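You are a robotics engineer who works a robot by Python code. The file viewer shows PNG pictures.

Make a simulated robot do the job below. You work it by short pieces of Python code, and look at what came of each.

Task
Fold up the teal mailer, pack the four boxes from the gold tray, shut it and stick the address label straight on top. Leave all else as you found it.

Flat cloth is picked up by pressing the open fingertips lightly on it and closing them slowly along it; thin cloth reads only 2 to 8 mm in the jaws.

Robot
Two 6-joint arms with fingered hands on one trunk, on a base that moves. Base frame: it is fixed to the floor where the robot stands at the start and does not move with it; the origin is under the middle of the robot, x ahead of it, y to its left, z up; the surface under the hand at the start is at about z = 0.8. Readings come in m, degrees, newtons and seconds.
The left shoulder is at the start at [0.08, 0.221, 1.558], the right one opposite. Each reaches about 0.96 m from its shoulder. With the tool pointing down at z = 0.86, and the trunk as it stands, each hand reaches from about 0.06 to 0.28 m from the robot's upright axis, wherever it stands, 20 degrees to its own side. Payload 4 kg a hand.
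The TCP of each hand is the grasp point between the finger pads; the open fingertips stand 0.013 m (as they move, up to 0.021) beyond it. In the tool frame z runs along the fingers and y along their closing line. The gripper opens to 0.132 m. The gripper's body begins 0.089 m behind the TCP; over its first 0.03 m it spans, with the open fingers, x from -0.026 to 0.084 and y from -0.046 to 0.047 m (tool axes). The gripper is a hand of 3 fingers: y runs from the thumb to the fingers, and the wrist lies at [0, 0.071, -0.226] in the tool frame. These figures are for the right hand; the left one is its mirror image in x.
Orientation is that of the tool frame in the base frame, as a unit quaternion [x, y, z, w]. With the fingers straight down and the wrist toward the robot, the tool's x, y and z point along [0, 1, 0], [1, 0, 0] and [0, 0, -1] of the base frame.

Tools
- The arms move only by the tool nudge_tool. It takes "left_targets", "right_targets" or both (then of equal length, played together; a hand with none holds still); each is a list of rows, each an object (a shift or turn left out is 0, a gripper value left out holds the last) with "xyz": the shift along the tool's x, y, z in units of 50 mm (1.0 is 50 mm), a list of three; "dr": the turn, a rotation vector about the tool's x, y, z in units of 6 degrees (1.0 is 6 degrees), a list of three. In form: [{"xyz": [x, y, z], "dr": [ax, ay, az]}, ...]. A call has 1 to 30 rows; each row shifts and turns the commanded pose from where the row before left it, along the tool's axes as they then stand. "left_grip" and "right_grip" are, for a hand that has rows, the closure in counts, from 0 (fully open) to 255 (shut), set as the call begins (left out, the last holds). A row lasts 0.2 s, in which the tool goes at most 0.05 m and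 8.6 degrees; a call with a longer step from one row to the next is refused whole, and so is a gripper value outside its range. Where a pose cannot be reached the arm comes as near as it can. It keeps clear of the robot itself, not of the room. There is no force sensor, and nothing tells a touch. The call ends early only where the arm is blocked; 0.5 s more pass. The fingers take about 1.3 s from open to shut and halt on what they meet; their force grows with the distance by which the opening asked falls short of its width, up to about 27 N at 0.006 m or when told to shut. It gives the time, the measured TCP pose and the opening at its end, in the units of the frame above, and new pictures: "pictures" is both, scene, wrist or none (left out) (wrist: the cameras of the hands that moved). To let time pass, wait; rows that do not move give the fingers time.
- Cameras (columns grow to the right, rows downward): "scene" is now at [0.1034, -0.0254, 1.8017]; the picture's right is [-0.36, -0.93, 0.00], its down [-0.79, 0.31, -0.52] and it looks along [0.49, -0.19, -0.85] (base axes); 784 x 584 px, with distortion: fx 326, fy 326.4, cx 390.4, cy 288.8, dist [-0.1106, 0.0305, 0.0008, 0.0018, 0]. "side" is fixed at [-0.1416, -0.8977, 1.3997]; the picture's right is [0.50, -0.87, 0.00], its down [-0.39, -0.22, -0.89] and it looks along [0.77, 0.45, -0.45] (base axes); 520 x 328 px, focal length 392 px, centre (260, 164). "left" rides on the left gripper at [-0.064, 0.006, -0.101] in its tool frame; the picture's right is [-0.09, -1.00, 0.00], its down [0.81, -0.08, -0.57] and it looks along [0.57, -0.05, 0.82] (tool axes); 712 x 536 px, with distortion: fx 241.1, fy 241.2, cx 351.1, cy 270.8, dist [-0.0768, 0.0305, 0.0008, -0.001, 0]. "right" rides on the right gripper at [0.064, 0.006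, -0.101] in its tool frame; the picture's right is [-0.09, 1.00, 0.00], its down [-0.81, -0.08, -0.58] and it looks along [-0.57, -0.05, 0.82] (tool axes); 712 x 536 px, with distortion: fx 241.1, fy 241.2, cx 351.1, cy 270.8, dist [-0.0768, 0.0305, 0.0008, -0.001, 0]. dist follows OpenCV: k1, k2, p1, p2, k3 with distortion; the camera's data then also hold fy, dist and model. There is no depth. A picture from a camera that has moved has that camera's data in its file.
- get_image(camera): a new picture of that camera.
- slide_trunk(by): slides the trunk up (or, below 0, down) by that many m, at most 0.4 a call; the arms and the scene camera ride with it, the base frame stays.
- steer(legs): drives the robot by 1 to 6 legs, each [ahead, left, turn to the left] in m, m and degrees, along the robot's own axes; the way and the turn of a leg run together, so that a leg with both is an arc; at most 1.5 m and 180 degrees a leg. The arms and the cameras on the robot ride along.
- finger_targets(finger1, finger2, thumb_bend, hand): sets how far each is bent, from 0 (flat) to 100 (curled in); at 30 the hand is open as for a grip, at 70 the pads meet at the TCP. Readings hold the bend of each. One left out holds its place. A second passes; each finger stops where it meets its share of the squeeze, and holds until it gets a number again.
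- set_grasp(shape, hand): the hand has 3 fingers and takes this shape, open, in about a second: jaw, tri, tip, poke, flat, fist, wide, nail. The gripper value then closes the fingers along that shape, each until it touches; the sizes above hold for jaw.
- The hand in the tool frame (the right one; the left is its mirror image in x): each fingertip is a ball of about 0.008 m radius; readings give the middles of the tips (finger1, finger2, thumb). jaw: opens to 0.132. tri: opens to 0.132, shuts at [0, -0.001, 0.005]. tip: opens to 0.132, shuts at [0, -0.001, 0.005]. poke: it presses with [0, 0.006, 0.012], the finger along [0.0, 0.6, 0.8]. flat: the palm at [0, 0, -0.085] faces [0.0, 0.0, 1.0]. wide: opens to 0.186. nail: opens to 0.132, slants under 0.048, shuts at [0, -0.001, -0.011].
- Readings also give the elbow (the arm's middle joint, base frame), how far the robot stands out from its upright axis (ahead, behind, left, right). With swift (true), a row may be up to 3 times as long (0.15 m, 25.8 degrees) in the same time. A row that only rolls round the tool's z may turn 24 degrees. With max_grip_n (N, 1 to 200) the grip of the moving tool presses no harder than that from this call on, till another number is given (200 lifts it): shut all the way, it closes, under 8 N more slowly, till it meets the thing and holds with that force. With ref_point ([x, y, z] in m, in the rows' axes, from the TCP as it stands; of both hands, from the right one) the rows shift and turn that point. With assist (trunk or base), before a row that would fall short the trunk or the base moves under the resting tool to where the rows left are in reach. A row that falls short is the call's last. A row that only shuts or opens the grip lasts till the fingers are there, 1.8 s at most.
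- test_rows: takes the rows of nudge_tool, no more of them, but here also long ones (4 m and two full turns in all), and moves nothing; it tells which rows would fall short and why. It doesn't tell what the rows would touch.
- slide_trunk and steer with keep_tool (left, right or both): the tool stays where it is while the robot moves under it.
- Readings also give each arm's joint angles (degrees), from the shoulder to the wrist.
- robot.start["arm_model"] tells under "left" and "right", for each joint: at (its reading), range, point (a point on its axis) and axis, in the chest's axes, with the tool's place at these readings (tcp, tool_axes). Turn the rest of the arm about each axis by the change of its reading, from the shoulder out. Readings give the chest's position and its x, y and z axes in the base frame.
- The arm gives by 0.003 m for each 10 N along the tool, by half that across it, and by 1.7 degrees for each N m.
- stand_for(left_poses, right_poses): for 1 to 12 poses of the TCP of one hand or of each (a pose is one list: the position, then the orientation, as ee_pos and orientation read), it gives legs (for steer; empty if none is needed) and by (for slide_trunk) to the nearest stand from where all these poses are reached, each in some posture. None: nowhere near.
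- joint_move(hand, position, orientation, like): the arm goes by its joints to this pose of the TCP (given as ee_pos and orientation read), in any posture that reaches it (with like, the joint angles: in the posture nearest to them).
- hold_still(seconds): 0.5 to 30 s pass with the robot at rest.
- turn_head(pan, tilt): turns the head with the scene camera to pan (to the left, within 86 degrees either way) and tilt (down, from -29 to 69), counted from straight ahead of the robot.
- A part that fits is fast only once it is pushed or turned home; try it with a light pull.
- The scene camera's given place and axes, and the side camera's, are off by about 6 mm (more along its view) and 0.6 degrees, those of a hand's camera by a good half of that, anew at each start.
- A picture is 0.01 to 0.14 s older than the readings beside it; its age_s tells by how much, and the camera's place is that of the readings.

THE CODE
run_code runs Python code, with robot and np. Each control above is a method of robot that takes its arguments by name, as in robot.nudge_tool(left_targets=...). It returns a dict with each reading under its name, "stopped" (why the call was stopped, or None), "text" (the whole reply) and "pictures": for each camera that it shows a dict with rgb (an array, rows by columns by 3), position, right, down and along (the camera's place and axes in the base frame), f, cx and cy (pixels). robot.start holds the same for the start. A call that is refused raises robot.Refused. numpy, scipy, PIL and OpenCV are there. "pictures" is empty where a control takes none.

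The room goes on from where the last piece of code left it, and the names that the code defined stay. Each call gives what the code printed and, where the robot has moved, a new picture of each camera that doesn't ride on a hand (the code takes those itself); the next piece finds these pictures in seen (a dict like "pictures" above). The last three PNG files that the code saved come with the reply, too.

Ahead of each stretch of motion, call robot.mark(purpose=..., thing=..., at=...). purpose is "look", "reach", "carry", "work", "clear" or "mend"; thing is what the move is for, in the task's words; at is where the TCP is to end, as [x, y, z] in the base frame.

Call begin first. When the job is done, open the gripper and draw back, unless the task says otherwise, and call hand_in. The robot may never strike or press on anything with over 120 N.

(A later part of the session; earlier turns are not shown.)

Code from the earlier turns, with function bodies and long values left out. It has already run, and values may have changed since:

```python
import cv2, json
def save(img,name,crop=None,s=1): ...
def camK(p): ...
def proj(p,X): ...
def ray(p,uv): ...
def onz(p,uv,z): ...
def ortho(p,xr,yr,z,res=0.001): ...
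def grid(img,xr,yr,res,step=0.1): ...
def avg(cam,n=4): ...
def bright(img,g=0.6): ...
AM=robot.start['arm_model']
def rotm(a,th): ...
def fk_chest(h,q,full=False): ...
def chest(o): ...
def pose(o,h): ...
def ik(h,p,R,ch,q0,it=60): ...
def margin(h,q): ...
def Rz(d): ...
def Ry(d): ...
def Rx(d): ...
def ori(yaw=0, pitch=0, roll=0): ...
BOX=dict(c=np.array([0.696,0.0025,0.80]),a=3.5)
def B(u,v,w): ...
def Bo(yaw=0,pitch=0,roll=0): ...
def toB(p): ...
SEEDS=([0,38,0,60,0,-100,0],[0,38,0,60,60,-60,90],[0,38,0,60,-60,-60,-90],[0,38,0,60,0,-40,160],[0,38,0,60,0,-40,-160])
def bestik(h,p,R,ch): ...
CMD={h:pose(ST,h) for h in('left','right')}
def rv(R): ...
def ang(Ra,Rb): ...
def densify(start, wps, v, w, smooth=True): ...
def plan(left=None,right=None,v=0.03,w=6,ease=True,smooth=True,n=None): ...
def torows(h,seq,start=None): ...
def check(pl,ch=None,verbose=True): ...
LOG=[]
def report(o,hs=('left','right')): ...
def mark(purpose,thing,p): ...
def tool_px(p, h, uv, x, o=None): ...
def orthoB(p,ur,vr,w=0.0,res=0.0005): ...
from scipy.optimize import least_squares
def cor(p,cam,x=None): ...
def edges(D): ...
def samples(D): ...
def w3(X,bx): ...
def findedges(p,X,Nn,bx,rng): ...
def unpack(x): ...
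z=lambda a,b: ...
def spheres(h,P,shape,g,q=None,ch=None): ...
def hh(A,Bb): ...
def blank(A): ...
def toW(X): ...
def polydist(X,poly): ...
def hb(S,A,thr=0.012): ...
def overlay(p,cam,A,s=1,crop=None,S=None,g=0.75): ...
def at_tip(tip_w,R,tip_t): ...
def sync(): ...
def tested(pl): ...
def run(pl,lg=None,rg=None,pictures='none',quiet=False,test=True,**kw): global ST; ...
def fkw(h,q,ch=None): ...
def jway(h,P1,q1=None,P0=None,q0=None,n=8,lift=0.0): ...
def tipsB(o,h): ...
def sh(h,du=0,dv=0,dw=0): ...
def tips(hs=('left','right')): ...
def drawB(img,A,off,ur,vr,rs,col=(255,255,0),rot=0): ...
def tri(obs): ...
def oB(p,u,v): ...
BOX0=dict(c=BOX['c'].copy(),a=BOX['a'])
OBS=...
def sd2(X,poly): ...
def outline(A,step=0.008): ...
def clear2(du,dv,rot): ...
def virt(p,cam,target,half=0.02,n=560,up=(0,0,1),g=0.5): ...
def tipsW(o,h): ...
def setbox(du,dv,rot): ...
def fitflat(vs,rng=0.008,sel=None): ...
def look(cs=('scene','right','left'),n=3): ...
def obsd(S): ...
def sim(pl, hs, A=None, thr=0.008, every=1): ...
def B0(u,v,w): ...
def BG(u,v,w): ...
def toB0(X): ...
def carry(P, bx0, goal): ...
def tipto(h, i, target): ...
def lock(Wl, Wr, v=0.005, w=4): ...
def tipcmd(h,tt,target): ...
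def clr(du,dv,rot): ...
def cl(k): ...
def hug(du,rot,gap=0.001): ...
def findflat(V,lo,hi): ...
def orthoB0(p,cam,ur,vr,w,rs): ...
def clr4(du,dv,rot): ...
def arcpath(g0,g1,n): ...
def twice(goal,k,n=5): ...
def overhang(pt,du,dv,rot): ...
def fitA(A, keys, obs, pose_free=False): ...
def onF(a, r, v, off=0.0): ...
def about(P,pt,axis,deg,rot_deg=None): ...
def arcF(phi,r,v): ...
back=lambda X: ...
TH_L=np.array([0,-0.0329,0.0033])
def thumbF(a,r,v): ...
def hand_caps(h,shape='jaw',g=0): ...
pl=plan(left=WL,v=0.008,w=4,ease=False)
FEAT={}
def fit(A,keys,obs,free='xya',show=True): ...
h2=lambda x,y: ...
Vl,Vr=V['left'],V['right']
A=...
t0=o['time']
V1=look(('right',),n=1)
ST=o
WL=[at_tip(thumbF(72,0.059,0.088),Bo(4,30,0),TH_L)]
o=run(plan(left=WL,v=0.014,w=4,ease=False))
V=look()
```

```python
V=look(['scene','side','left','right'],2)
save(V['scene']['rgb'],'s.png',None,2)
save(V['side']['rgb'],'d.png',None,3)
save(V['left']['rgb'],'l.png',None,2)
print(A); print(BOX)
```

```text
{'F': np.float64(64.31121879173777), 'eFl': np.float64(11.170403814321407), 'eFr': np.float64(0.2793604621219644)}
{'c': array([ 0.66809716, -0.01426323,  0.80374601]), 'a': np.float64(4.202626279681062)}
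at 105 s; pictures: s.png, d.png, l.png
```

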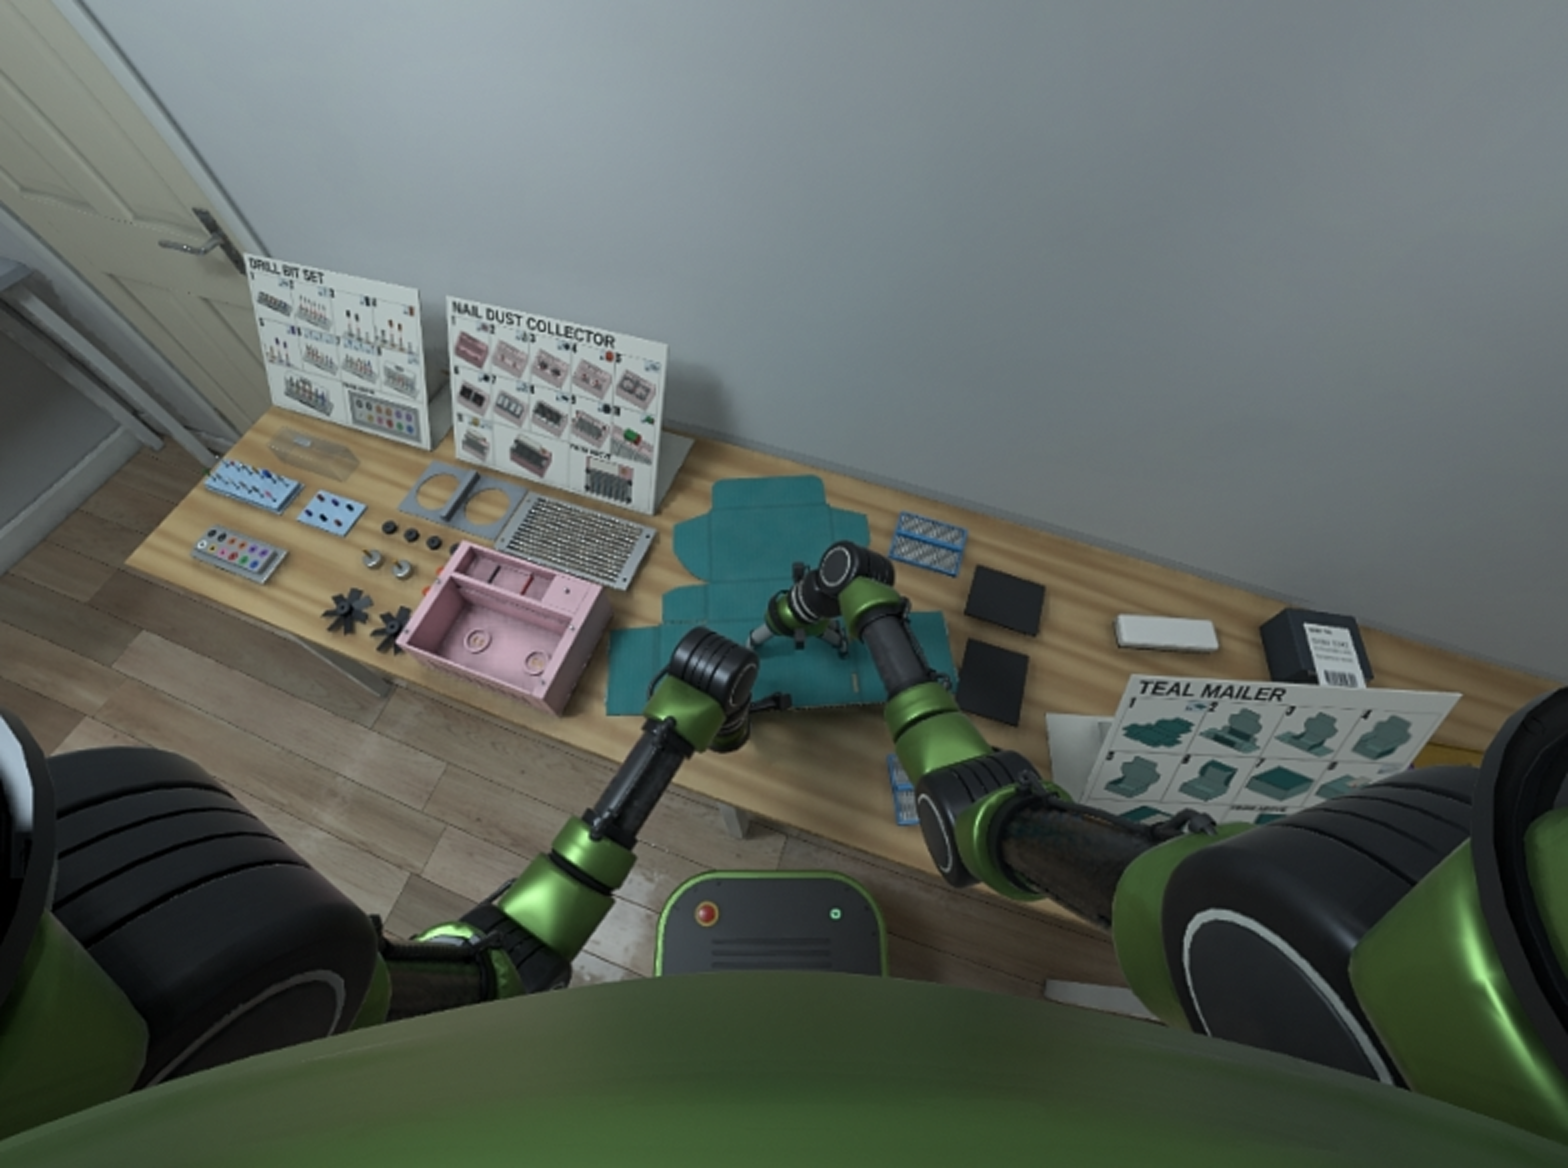

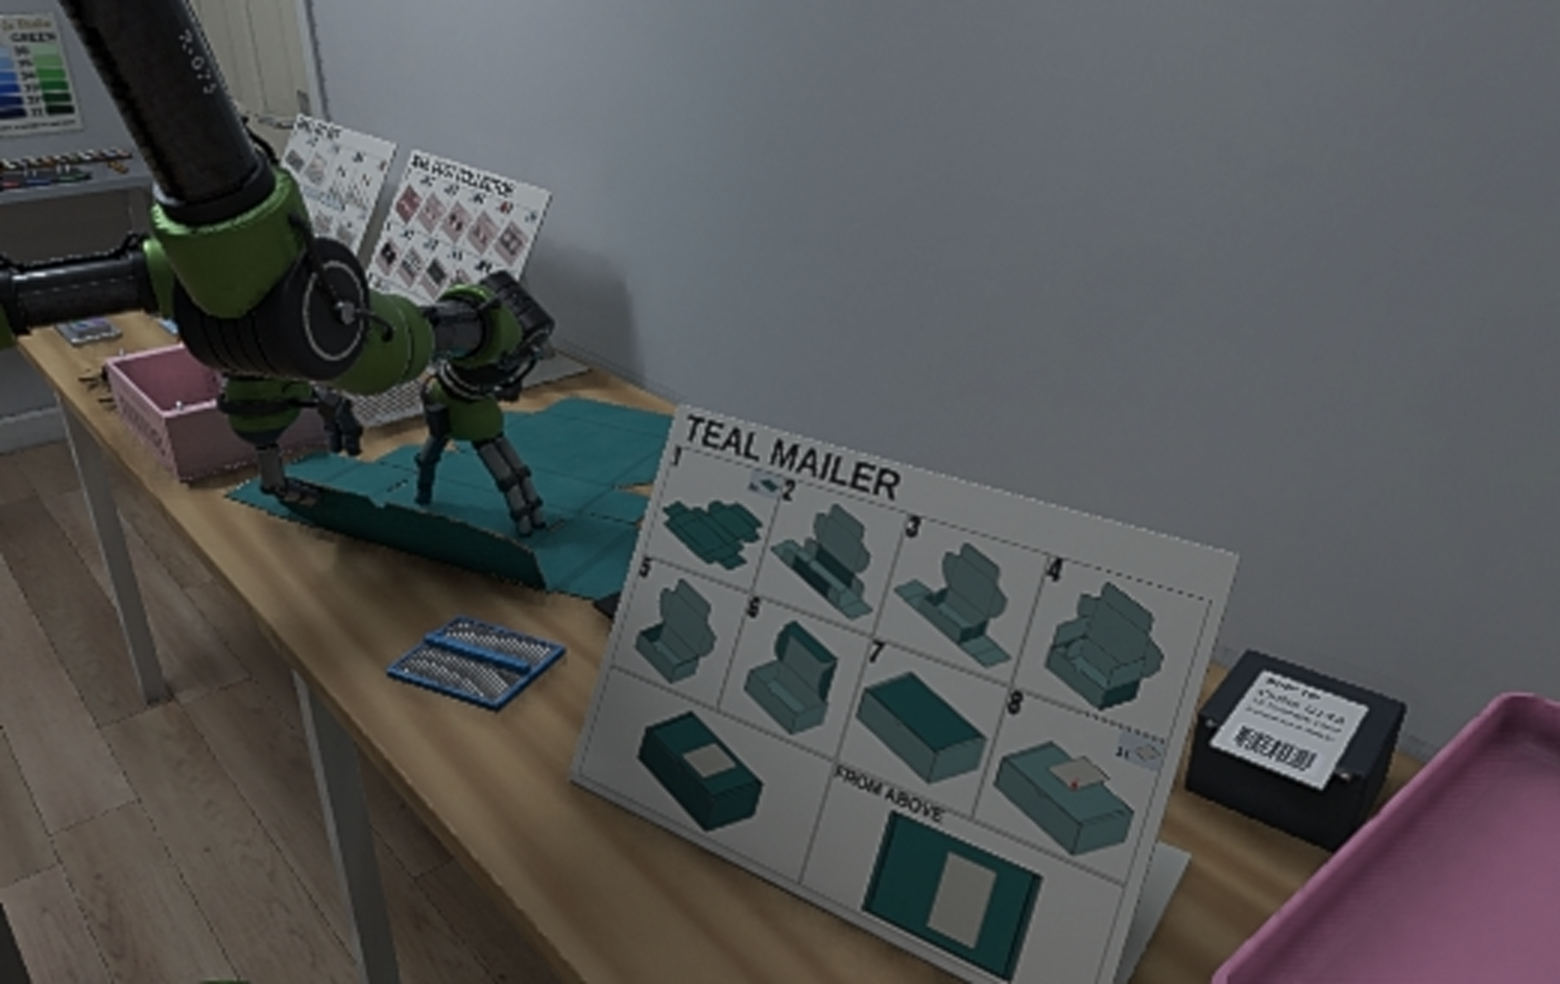

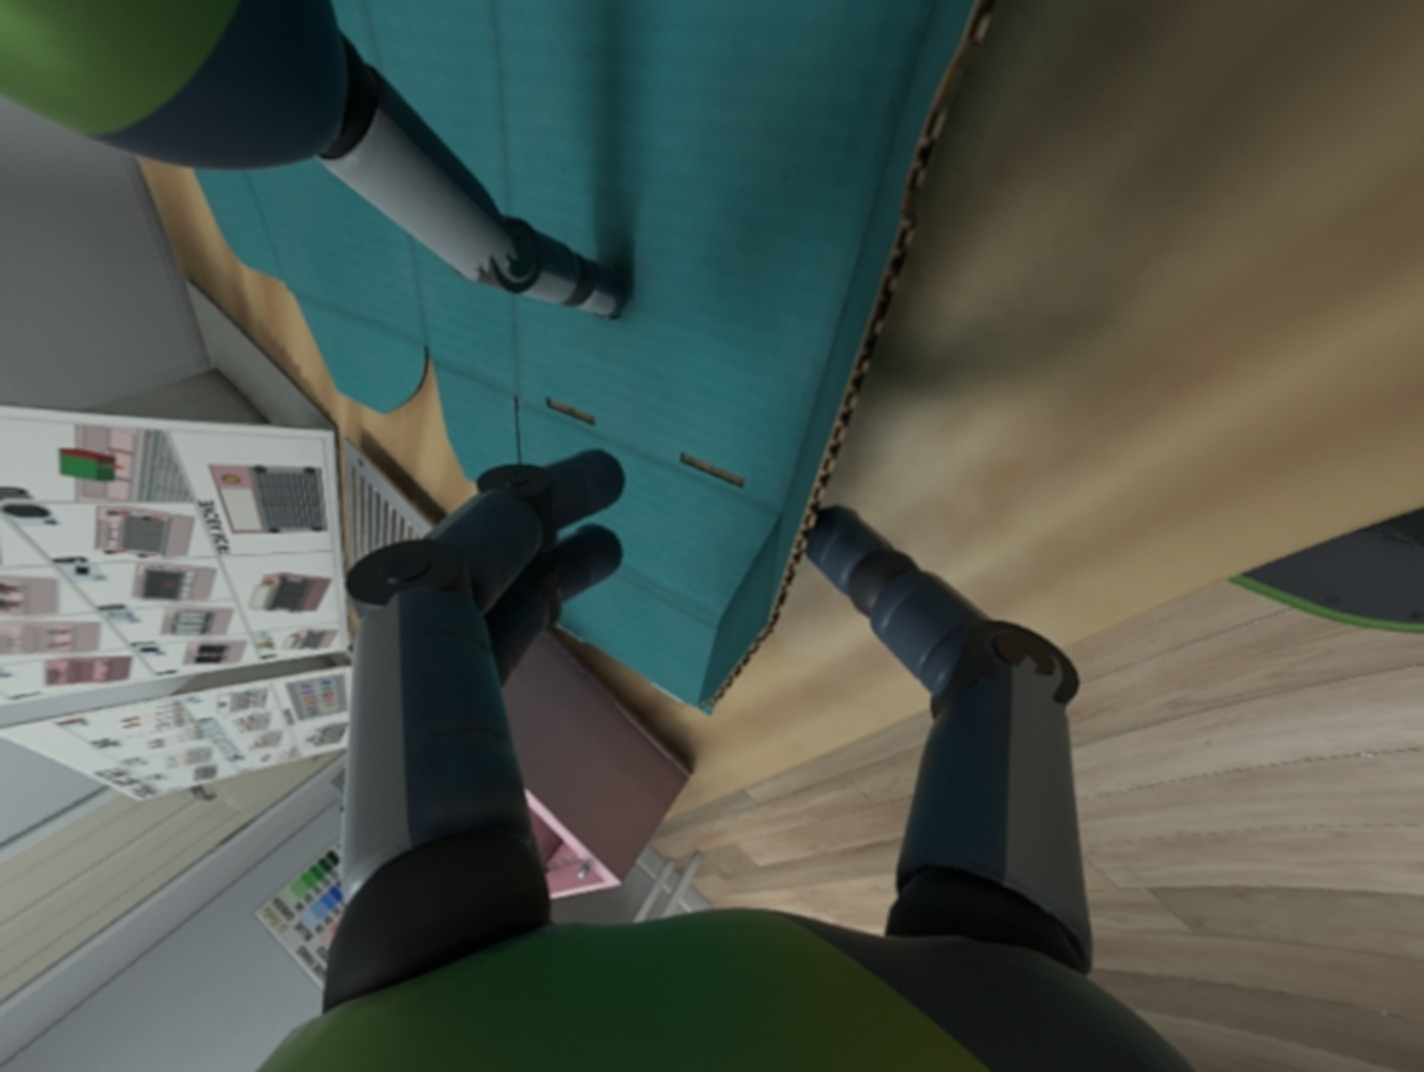

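```python
import inspect
import types,dis
g=globals()
fs=[k for k,v in g.items() if isinstance(v,types.FunctionType) and v.__globals__ is g]
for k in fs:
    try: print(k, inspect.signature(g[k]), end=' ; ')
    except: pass
print()
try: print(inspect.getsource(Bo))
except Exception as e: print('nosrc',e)
for k,v in OBS.items(): print(k,v)
print(type(ST), ST.keys())
for a in [(0,0,0),(0,30,0),(90,0,0),(90,30,0),(0,0,30),(-90,30,0)]:
    R=Bo(*a); print(a, np.round(Rz(-BOX['a'])@R,2).T.tolist())
```

```text
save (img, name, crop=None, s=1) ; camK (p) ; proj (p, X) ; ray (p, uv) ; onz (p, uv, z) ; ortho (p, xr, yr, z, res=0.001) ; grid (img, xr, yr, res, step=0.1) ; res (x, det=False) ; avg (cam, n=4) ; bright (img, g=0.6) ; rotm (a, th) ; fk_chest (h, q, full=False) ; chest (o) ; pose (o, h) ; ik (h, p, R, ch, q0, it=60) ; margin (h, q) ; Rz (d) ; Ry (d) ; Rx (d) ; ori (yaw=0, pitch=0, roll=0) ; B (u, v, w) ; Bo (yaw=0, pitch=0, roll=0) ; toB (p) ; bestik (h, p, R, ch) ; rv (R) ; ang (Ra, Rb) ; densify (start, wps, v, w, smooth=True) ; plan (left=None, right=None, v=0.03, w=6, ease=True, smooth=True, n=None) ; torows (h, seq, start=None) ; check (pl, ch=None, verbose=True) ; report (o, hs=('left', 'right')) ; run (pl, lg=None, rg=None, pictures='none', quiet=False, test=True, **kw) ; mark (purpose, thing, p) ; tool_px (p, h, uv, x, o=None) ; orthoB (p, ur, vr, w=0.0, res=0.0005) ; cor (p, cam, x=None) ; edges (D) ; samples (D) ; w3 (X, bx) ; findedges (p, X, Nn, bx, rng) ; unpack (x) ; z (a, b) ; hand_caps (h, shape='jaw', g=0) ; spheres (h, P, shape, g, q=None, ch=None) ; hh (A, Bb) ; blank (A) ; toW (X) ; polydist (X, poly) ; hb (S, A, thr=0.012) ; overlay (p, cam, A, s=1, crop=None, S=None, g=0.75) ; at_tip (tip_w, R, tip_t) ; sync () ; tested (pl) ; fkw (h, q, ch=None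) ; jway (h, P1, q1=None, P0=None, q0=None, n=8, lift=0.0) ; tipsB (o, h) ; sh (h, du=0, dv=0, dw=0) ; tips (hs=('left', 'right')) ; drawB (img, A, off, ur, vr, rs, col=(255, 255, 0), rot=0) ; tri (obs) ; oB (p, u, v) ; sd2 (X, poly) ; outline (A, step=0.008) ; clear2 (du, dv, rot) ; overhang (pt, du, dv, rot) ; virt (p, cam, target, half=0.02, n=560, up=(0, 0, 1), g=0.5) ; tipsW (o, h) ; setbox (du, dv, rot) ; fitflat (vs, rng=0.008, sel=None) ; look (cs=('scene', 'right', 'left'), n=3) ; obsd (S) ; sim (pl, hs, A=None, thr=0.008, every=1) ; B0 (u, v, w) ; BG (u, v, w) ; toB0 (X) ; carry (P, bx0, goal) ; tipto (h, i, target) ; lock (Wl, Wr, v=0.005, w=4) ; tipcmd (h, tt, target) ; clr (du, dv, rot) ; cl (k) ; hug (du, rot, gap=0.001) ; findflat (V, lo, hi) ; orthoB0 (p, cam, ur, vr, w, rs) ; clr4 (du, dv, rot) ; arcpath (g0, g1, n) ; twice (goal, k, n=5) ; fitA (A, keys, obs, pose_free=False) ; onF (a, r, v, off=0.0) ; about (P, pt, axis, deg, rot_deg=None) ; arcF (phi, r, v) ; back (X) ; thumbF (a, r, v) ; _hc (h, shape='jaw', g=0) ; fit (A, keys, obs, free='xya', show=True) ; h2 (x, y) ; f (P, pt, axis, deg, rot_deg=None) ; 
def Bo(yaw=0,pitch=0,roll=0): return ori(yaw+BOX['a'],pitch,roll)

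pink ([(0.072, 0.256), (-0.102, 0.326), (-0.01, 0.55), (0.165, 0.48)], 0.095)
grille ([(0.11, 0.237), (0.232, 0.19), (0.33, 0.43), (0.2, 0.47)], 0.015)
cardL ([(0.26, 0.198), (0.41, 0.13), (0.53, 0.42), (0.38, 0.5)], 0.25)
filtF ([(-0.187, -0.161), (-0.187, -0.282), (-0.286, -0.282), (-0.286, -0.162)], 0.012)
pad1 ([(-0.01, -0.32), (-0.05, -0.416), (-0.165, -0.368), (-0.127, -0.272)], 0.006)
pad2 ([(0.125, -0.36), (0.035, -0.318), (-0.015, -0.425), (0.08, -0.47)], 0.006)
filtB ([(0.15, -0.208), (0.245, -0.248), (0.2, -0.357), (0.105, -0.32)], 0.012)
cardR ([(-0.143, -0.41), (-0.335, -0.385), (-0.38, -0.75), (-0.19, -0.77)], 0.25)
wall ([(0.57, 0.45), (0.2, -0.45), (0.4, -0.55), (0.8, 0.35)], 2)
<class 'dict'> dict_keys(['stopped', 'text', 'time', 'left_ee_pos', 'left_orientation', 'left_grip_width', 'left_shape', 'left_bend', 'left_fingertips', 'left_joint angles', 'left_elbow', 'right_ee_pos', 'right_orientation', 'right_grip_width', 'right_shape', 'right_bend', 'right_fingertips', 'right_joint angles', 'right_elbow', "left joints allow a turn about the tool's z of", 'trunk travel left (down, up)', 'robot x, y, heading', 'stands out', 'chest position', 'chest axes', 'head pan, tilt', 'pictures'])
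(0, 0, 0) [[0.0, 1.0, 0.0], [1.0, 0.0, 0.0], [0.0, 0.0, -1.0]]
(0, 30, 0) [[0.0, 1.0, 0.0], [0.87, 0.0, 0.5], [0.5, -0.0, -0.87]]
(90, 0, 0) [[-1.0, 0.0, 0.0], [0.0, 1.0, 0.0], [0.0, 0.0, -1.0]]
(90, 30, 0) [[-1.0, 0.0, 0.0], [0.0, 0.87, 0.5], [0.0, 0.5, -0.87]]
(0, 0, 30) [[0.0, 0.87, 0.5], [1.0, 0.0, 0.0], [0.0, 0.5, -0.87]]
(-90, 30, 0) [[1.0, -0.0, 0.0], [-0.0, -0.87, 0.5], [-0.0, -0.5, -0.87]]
at 105 s; pictures: none, as the robot has not moved
```

```python
tips()
print(CMD['left'][0]-pose(ST,'left')[0])
A['F']=74
save(overlay(V['left'],'left',A,2),'l.png')
save(overlay(V['right'],'right',A,2),'r.png')
R=Bo(4,30,0)
W=[at_tip(thumbF(a,0.058,0.0875),R,TH_L) for a in (85,100,113,125)]
pl=plan(left=W,v=0.01)
sim(pl,{'left':('jaw',160,160),'right':('nail',0,0)},lambda s:dict(A,F=72+53*s))
```

```text
   left tipsB [[-0.0472, 0.08, 0.0853], [-0.0474, 0.1039, 0.0855], [-0.1043, 0.0875, 0.053]] tool [[-0.0117, 0.0316, 0.0047], [0.0121, 0.033, 0.0052], [-0.0003, -0.0334, 0.0043]]
   right tipsB [[0.0266, -0.0954, 0.0049], [0.0025, -0.0958, 0.0048], [0.0153, 0.0532, 0.0047]] tool [[0.0123, 0.0732, 0.0047], [-0.0118, 0.0739, 0.0046], [-0.001, -0.0752, 0.0039]]
[ 0.00012913  0.00018875 -0.00096943]
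left rows 7 min margin 14 max err 0.0001 max joint step 1 end q [ -25.   -2.    0.   94.    6. -100.   34.]
0  L{F: (4, th2)}
1  L{F: (4, th2)}
2  L{F: (3, th2)}
3  L{F: (1, th2)}
4  L{F: (0, th2)}
5  L{F: (0, th2)}
6  L{F: (2, th2)}
at 105 s; pictures: l.png, r.png
```

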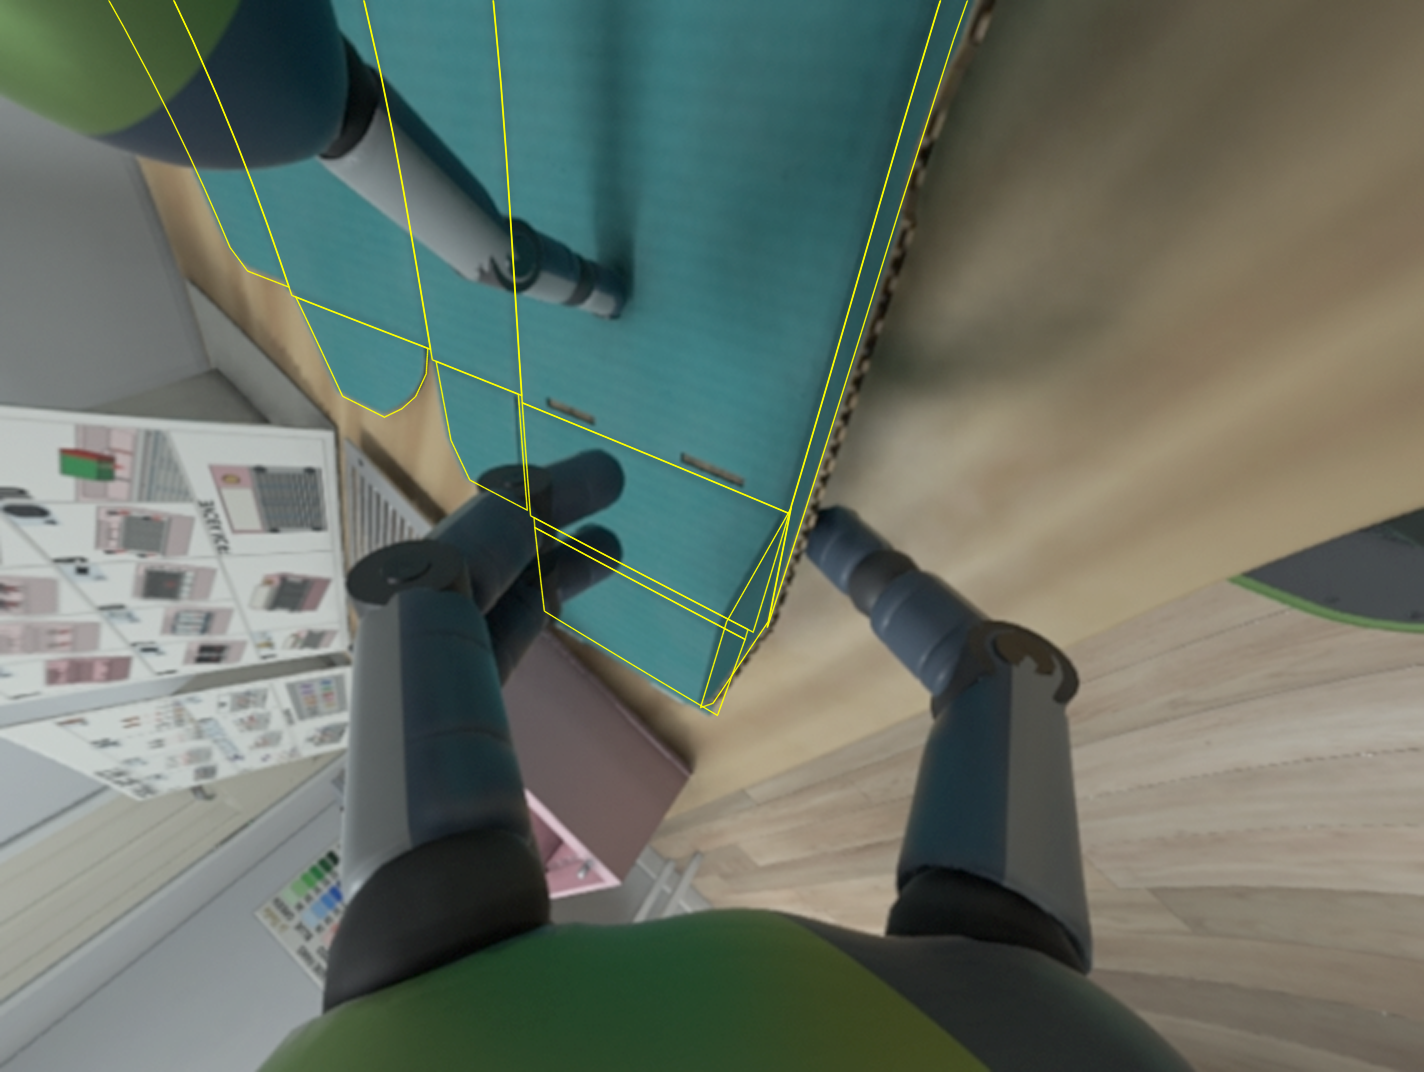

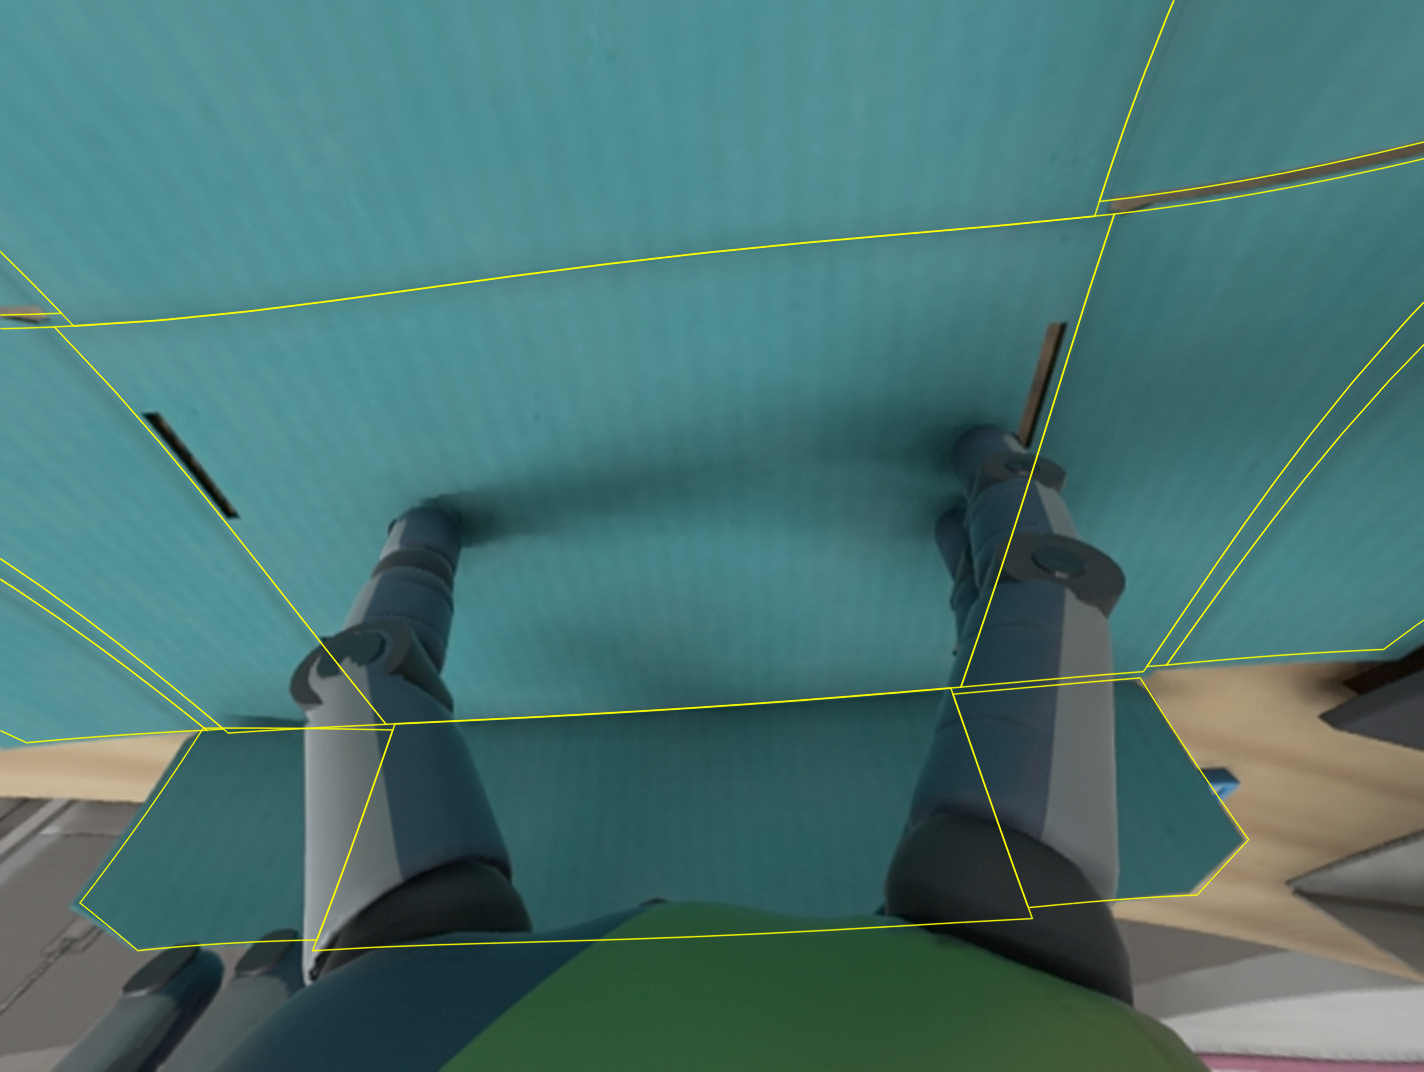

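```python
mark('work','teal mailer: crease the front wall',W[-1][0])
run(pl)
robot.hold_still(seconds=10)
V1=look(['left','right'],1)
W=[at_tip(thumbF(a,0.058,0.0875),R,TH_L) for a in (110,95,80)]
run(plan(left=W,v=0.015))
V=look(['left','right'],2)
a=overlay(V1['left'],'left',dict(A,F=125),1); b=overlay(V['left'],'left',dict(A,F=85),1)
c=overlay(V1['right'],'right',dict(A,F=125),1); d=overlay(V['right'],'right',dict(A,F=85),1)
save(np.vstack([np.hstack([a,b]),np.hstack([c,d])]),'a.png')
tips()
```

```text
left box [-0.0256  0.0881  0.0741] err mm [-0.9 -1.3  1.8] deg 0.4 w 0.0494 bend [55.0, 55.0, 55.0]
left box [-0.0672  0.0862  0.0742] err mm [ 2.5 -3.2 -0.6] deg 0.2 w 0.0479 bend [55.0, 55.0, 56.0]
   left tipsB [[-0.0367, 0.0766, 0.086], [-0.0369, 0.1004, 0.0862], [-0.0931, 0.0841, 0.0536]] tool [[-0.0117, 0.0316, 0.0047], [0.0121, 0.033, 0.0052], [-0.0003, -0.0328, 0.0048]]
   right tipsB [[0.0268, -0.0956, 0.005], [0.0023, -0.0963, 0.0053], [0.0152, 0.053, 0.0048]] tool [[0.0123, 0.0732, 0.0047], [-0.0122, 0.0742, 0.0042], [-0.001, -0.0752, 0.0039]]
at 119 s; pictures: scene, side, a.png
```

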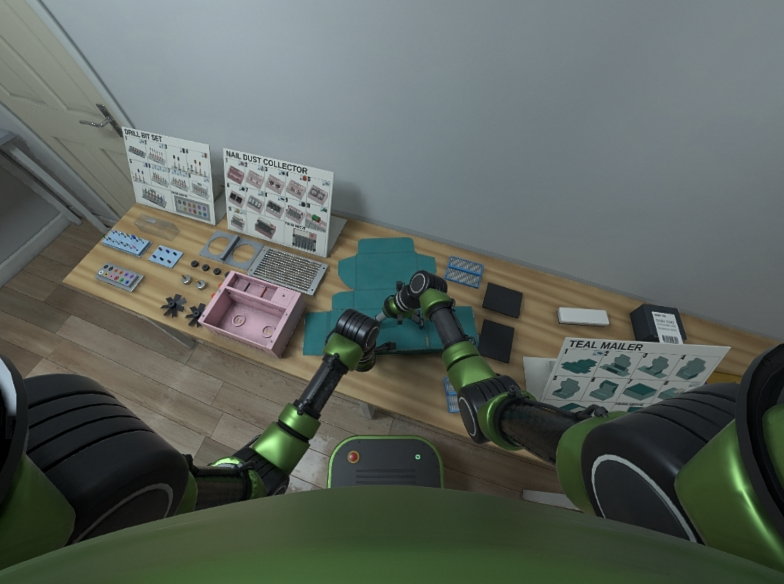

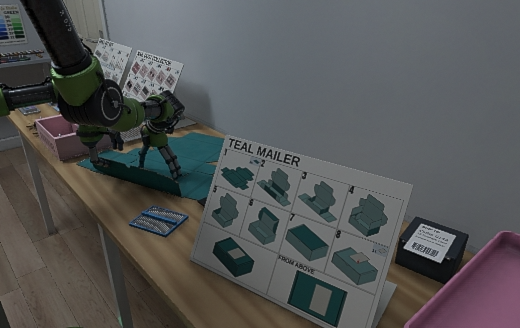

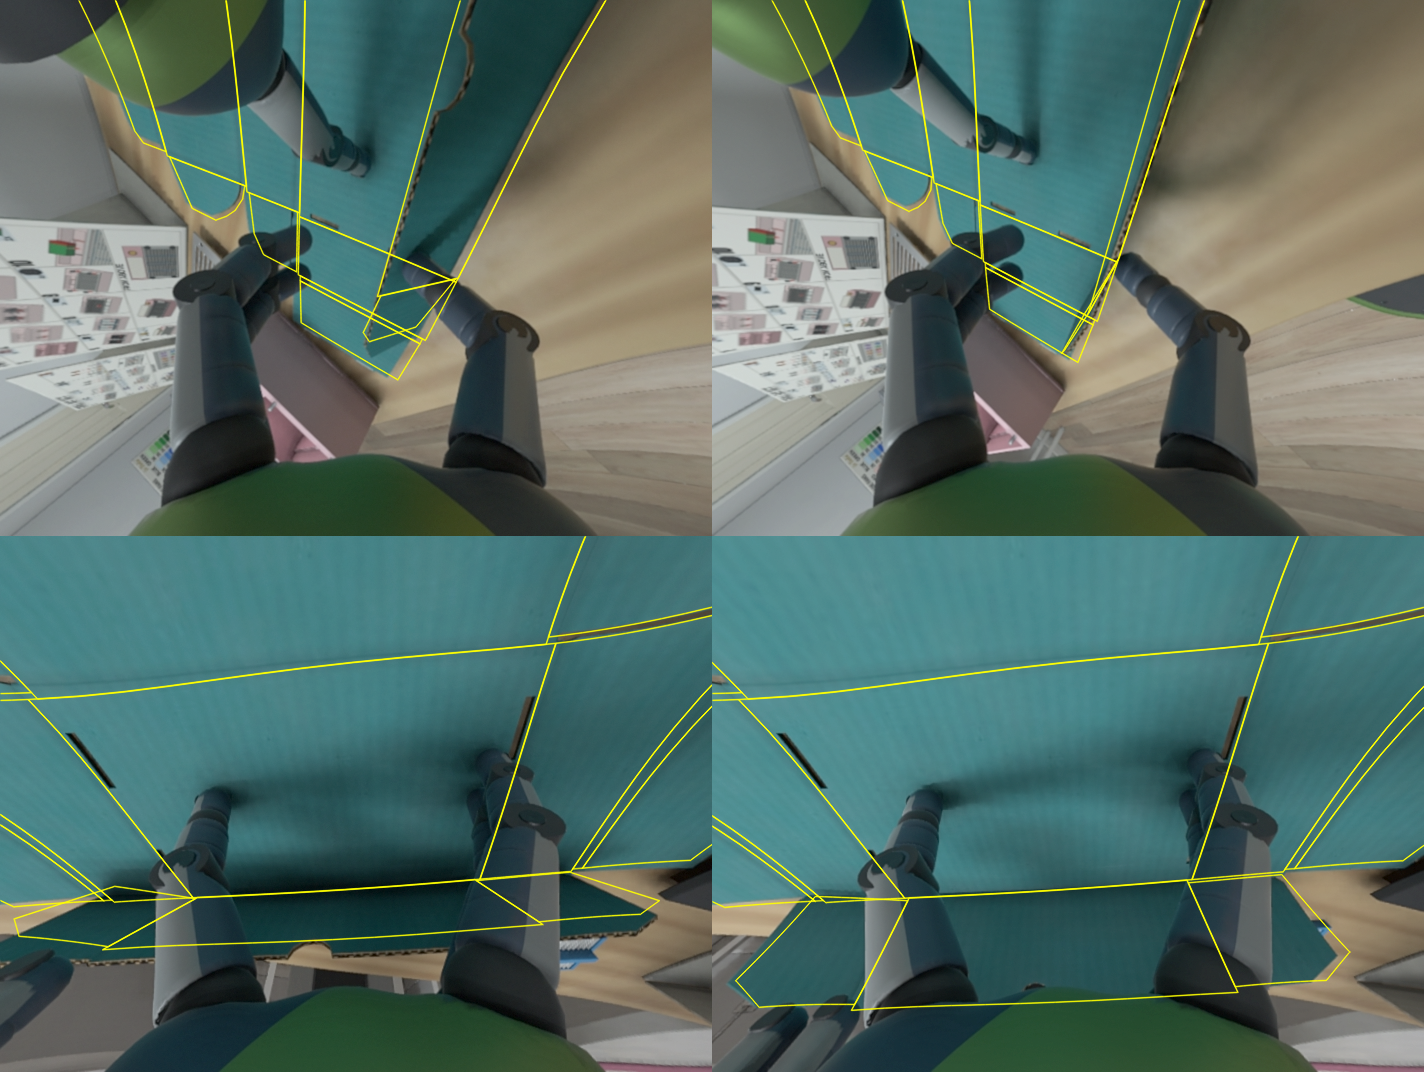

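```python
sync()
W=[at_tip(thumbF(62,0.058,0.0875),R,TH_L)]
mark('clear','teal mailer: let the front wall spring back',W[-1][0])
run(plan(left=W,v=0.012))
V=look(['left','right'],2)
save(np.vstack([overlay(V['left'],'left',dict(A,F=75),2,crop=(200,0,712,400)),overlay(V['right'],'right',dict(A,F=75),1024/712,crop=(0,250,712,536))[:,:1024]]),'a.png')
tips()
```

```text
left box [-0.0843  0.0898  0.0647] err mm [ 1.5  0.4 -1.4] deg 0.2 w 0.0487 bend [55.0, 55.0, 56.0]
   left tipsB [[-0.0539, 0.0801, 0.0765], [-0.0541, 0.104, 0.0767], [-0.1109, 0.0877, 0.044]] tool [[-0.0117, 0.0316, 0.0047], [0.0121, 0.033, 0.0052], [-0.0003, -0.0334, 0.0045]]
   right tipsB [[0.0278, -0.0961, 0.0072], [0.0028, -0.0971, 0.0064], [0.0176, 0.0515, 0.0062]] tool [[0.0123, 0.0732, 0.0047], [-0.0127, 0.0745, 0.0054], [0.0001, -0.0742, 0.005]]
at 120 s; pictures: scene, side, a.png
```

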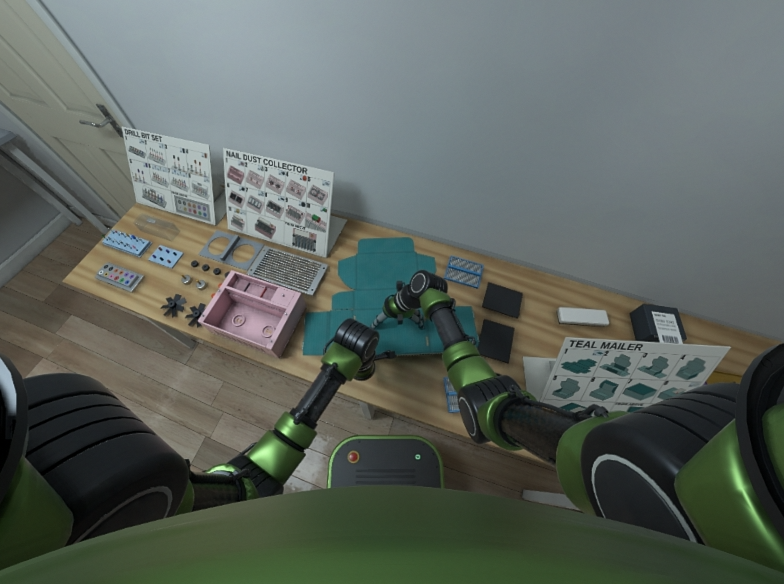

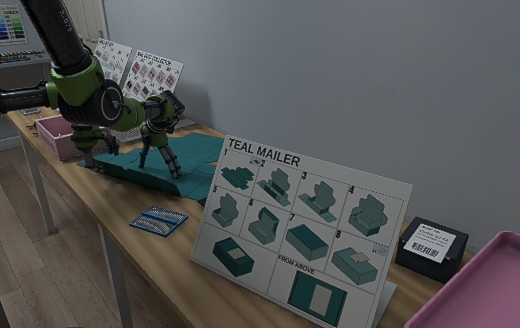

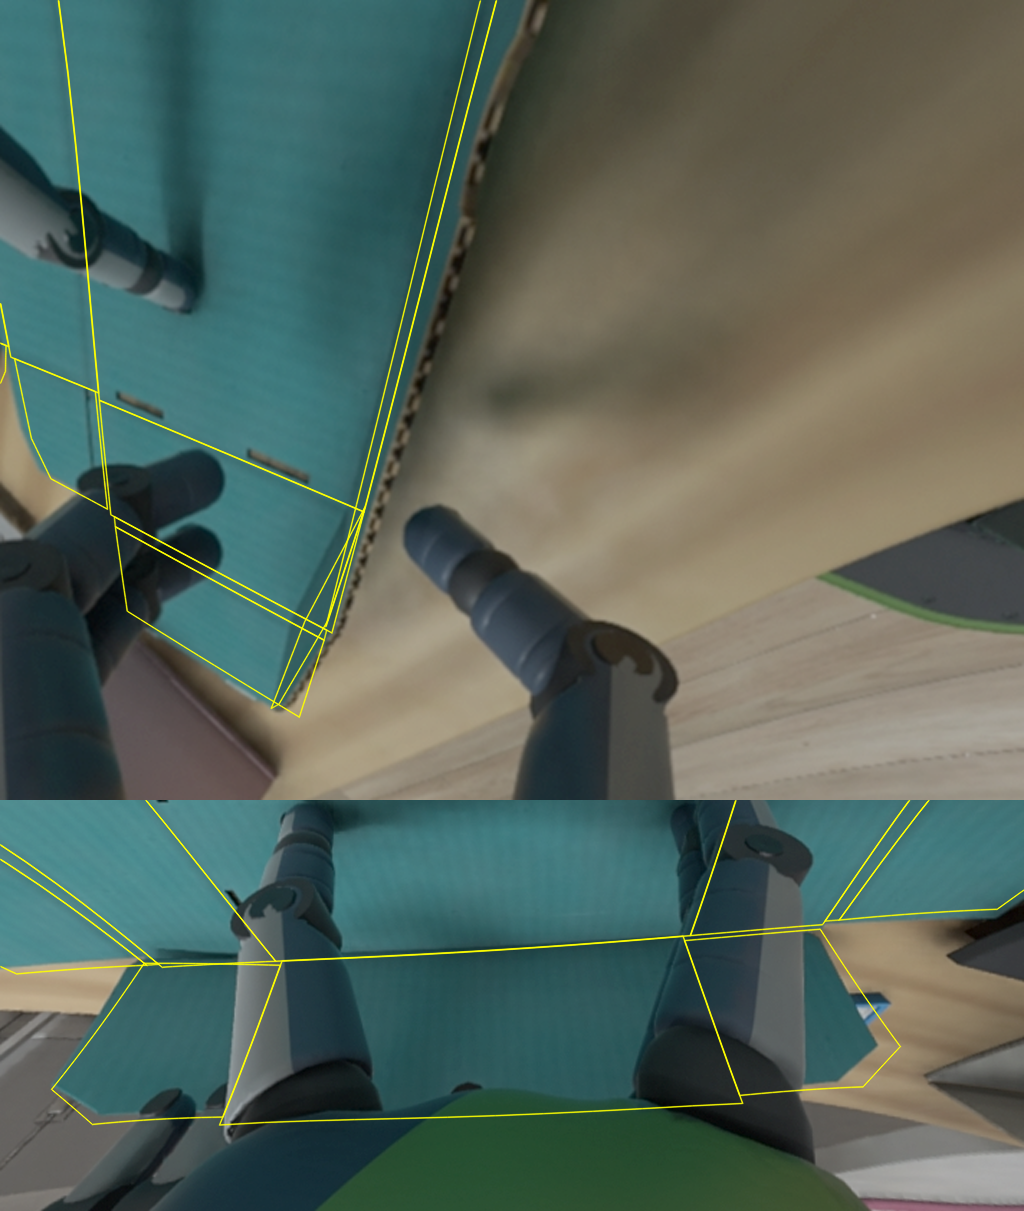

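```python
for o in LOG[-12:]:
    print(o['time'],toB(np.array(o['right_ee_pos'])).round(4),toB(np.array(o['left_ee_pos'])).round(4),o['chest position'],o['right_bend'],o['right_joint angles'])
print(ST['text'])
```

```text
82.7 [ 0.0173 -0.0228  0.0131] [-0.1611  0.1338  0.0489] [0.1764, 0.001, 1.5104] [30.0, 30.0, 30.0] [-14.8, 12.9, 0.0, 64.9, 40.6, -73.0, 90.6]
85.0 [ 0.0171 -0.0238  0.0114] [-0.1124  0.1388  0.0562] [0.178, 0.0013, 1.5094] [30.0, 31.0, 30.0] [-14.8, 12.8, 0.0, 64.9, 40.7, -72.9, 90.6]
86.5 [ 0.0171 -0.0227  0.011 ] [-0.1235  0.1341  0.0526] [0.1782, 0.0007, 1.51] [30.0, 30.0, 28.0] [-14.7, 12.8, 0.0, 64.8, 40.9, -73.0, 90.4]
89.5 [ 0.0168 -0.0226  0.0108] [-0.1383  0.1306  0.0443] [0.1779, 0.0012, 1.51] [30.0, 30.0, 31.0] [-14.7, 12.8, 0.0, 64.8, 40.8, -72.9, 90.4]
93.4 [ 0.016  -0.0214  0.0124] [-0.0646  0.0849  0.0857] [0.1788, 0.0004, 1.5088] [30.0, 30.0, 25.0] [-14.8, 12.8, 0.0, 64.8, 40.8, -72.6, 90.6]
95.1 [ 0.0162 -0.0219  0.0103] [-0.0302  0.0912  0.0722] [0.1786, 0.0001, 1.5087] [29.0, 30.0, 31.0] [-14.8, 12.8, 0.0, 64.7, 40.9, -72.7, 90.5]
96.8 [ 0.0165 -0.0236  0.0102] [-0.0893  0.0889  0.0737] [0.1789, 0.0, 1.5089] [30.0, 30.0, 20.0] [-14.7, 12.8, 0.0, 64.8, 41.0, -72.9, 90.4]
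98.3 [ 0.015  -0.0224  0.0091] [-0.0478  0.0869  0.0798] [0.179, 0.0004, 1.5088] [30.0, 30.0, 31.0] [-14.8, 12.8, 0.0, 64.7, 40.8, -72.8, 90.5]
105.5 [ 0.0152 -0.022   0.0091] [-0.0776  0.0897  0.0735] [0.1792, 0.0004, 1.5088] [29.0, 30.0, 31.0] [-14.8, 12.8, 0.0, 64.7, 40.8, -72.8, 90.5]
107.6 [ 0.0155 -0.0222  0.0095] [-0.0256  0.0881  0.0741] [0.1791, 0.0004, 1.5088] [30.0, 30.0, 31.0] [-14.7, 12.8, 0.0, 64.7, 40.9, -72.8, 90.4]
119.0 [ 0.0153 -0.0222  0.0092] [-0.0672  0.0862  0.0742] [0.1793, 0.0003, 1.5088] [30.0, 30.0, 31.0] [-14.8, 12.8, 0.0, 64.7, 40.8, -72.8, 90.5]
120.2 [ 0.0165 -0.0227  0.0116] [-0.0843  0.0898  0.0647] [0.179, 0.0002, 1.5089] [30.0, 30.0, 18.0] [-14.7, 12.8, 0.0, 64.8, 41.0, -72.9, 90.4]
time: 120.2
left_ee_pos: [0.5774, 0.0691, 0.8684]
left_orientation: [0.633, 0.729, 0.195, 0.171]
left_grip_width: 0.0487
left_shape: jaw
left_bend: [55.0, 55.0, 56.0]
left_fingertips: [[-0.0117, 0.0316, 0.0047], [0.0121, 0.033, 0.0052], [-0.0003, -0.0334, 0.0045]]
left_joint angles: [-30.8, -10.4, 0.0, 101.2, 6.4, -98.4, 39.2]
left_elbow: [0.2282, 0.2373, 1.1307]
right_ee_pos: [0.6862, -0.0357, 0.8153]
right_orientation: [1.0, 0.03, 0.002, 0.002]
right_grip_width: 0.1321
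right_shape: nail
right_bend: [30.0, 30.0, 18.0]
right_fingertips: [[0.0123, 0.0732, 0.0047], [-0.0127, 0.0745, 0.0054], [0.0001, -0.0742, 0.005]]
right_joint angles: [-14.7, 12.8, 0.0, 64.8, 41.0, -72.9, 90.4]
right_elbow: [0.3696, -0.1906, 1.1512]
left joints allow a turn about the tool's z of: [220.0, -110.0]
trunk travel left (down, up): [-0.761, 0.079]
robot x, y, heading: [0.1794, -0.0021, 0.4]
stands out: [0.599, 0.29, 0.319, 0.309]
chest position: [0.179, 0.0002, 1.5089]
chest axes: [[1.0, 0.0031, -0.0009], [-0.0031, 1.0, 0.0001], [0.0009, -0.0001, 1.0]]
head pan, tilt: [-0.1, 59.9]
at 120 s; pictures: none, as the robot has not moved
```

```python
V=look(['scene','left','right'],3)
print(SEEDS); print(AM['right']['range'],AM['left']['range'])
print(fitflat(list(V.items()),0.006,back))
print(toB0(BOX['c']),BOX['a']-BOX0['a'])
```

```text
([0, 38, 0, 60, 0, -100, 0], [0, 38, 0, 60, 60, -60, 90], [0, 38, 0, 60, -60, -60, -90], [0, 38, 0, 60, 0, -40, 160], [0, 38, 0, 60, 0, -40, -160])
[[-107.0, 107.0], [-66.0, 124.0], [0.0, 0.0], [2.0, 147.0], [-164.0, 164.0], [-115.0, 115.0], [-172.0, 172.0]] [[-107.0, 107.0], [-66.0, 124.0], [0.0, 0.0], [2.0, 147.0], [-164.0, 164.0], [-115.0, 115.0], [-172.0, 172.0]]
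fit [39, 20, 10] rms 0.89 offset [-0.0335 -0.0118] rot -0.74
None
[-0.03351636 -0.01183651  0.        ] -0.7395539902518857
at 120 s; pictures: none, as the robot has not moved
```

```python
A['F']=66.5
OL=outline(A)[:,:2]
OLflat=outline(A); OLflat=OLflat[OLflat[:,2]<0.016][:,:2]; OL=OLflat
for du,dv,rot in [(-0.0335,-0.012,-0.7),(-0.08,0,0),(-0.09,0.01,0),(-0.09,0.01,3),(-0.09,0.0,5),(-0.10,0.005,5),(-0.10,0.01,3),(-0.10,0.0,8),(-0.11,0.0,8),(-0.09,-0.005,8),(-0.115,0.01,5)]:
    c=clear2(du,dv,rot); print((du,dv,rot),{k:round(v*1000) for k,v in c.items() if v<0.06},'oh',round(overhang((-0.071,0.269),du,dv,rot)*1000),round(overhang((-0.077,0.19),du,dv,rot)*1000),round(overhang((-0.077,0.1175),du,dv,rot)*1000))
img=orthoB0(V['scene'],'scene',(-0.42,0.5),(-0.55,0.5),0.0,0.0008)
img=np.ascontiguousarray(bright(img,0.8))
def px0(X,ur=(-0.42,0.5),vr=(-0.55,0.5),rs=0.0008): X=np.array(X,float); return np.round(np.c_[(vr[1]-X[:,1])/rs,(ur[1]-X[:,0])/rs]).astype(np.int32)
for k,(poly,h_) in OBS.items(): cv2.polylines(img,[px0(poly)],True,(255,0,0),1)
for n,poly in blank(A).items(): cv2.polylines(img,[px0(poly[:,:2]@Rz(5)[:2,:2].T+[-0.10,0.005])],True,(255,255,0),1)
cv2.polylines(img,[px0([(-0.2755+0.43*v,v) for v in(-0.5,0.5)])],False,(0,0,255),1)
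save(img,'a.png')
```

```text
(-0.0335, -0.012, -0.7) {'pink': 12, 'grille': 34, 'cardL': 47, 'pad1': 0, 'pad2': 36, 'filtB': 34, 'wall': 9} oh -58 -83 -111
(-0.08, 0, 0) {'pink': 18, 'grille': 32, 'filtF': 26, 'pad1': 3, 'filtB': 37, 'wall': 57} oh -8 -34 -62
(-0.09, 0.01, 0) {'pink': 13, 'grille': 27, 'filtF': 16, 'pad1': 13, 'filtB': 47} oh 5 -21 -49
(-0.09, 0.01, 3) {'pink': 15, 'grille': 17, 'filtF': 26, 'pad1': 11, 'filtB': 59} oh 16 -13 -45
(-0.09, 0.0, 5) {'pink': 26, 'grille': 20, 'filtF': 33, 'pad1': 1, 'filtB': 57} oh 20 -13 -47
(-0.1, 0.005, 5) {'pink': 25, 'grille': 19, 'filtF': 23, 'pad1': 6} oh 31 -1 -36
(-0.1, 0.01, 3) {'pink': 19, 'grille': 21, 'filtF': 16, 'pad1': 11, 'filtB': 60} oh 25 -4 -36
(-0.1, 0.0, 8) {'pink': 33, 'grille': 16, 'cardL': 53, 'filtF': 31, 'pad1': -2} oh 39 3 -34
(-0.11, 0.0, 8) {'pink': 37, 'grille': 19, 'cardL': 58, 'filtF': 21, 'pad1': -1} oh 48 12 -25
(-0.09, -0.005, 8) {'pink': 34, 'grille': 17, 'cardL': 53, 'filtF': 40, 'pad1': -7, 'pad2': 59} oh 28 -8 -46
(-0.115, 0.01, 5) {'pink': 26, 'grille': 20, 'filtF': 8, 'pad1': 11} oh 46 14 -20
at 120 s; pictures: a.png
```

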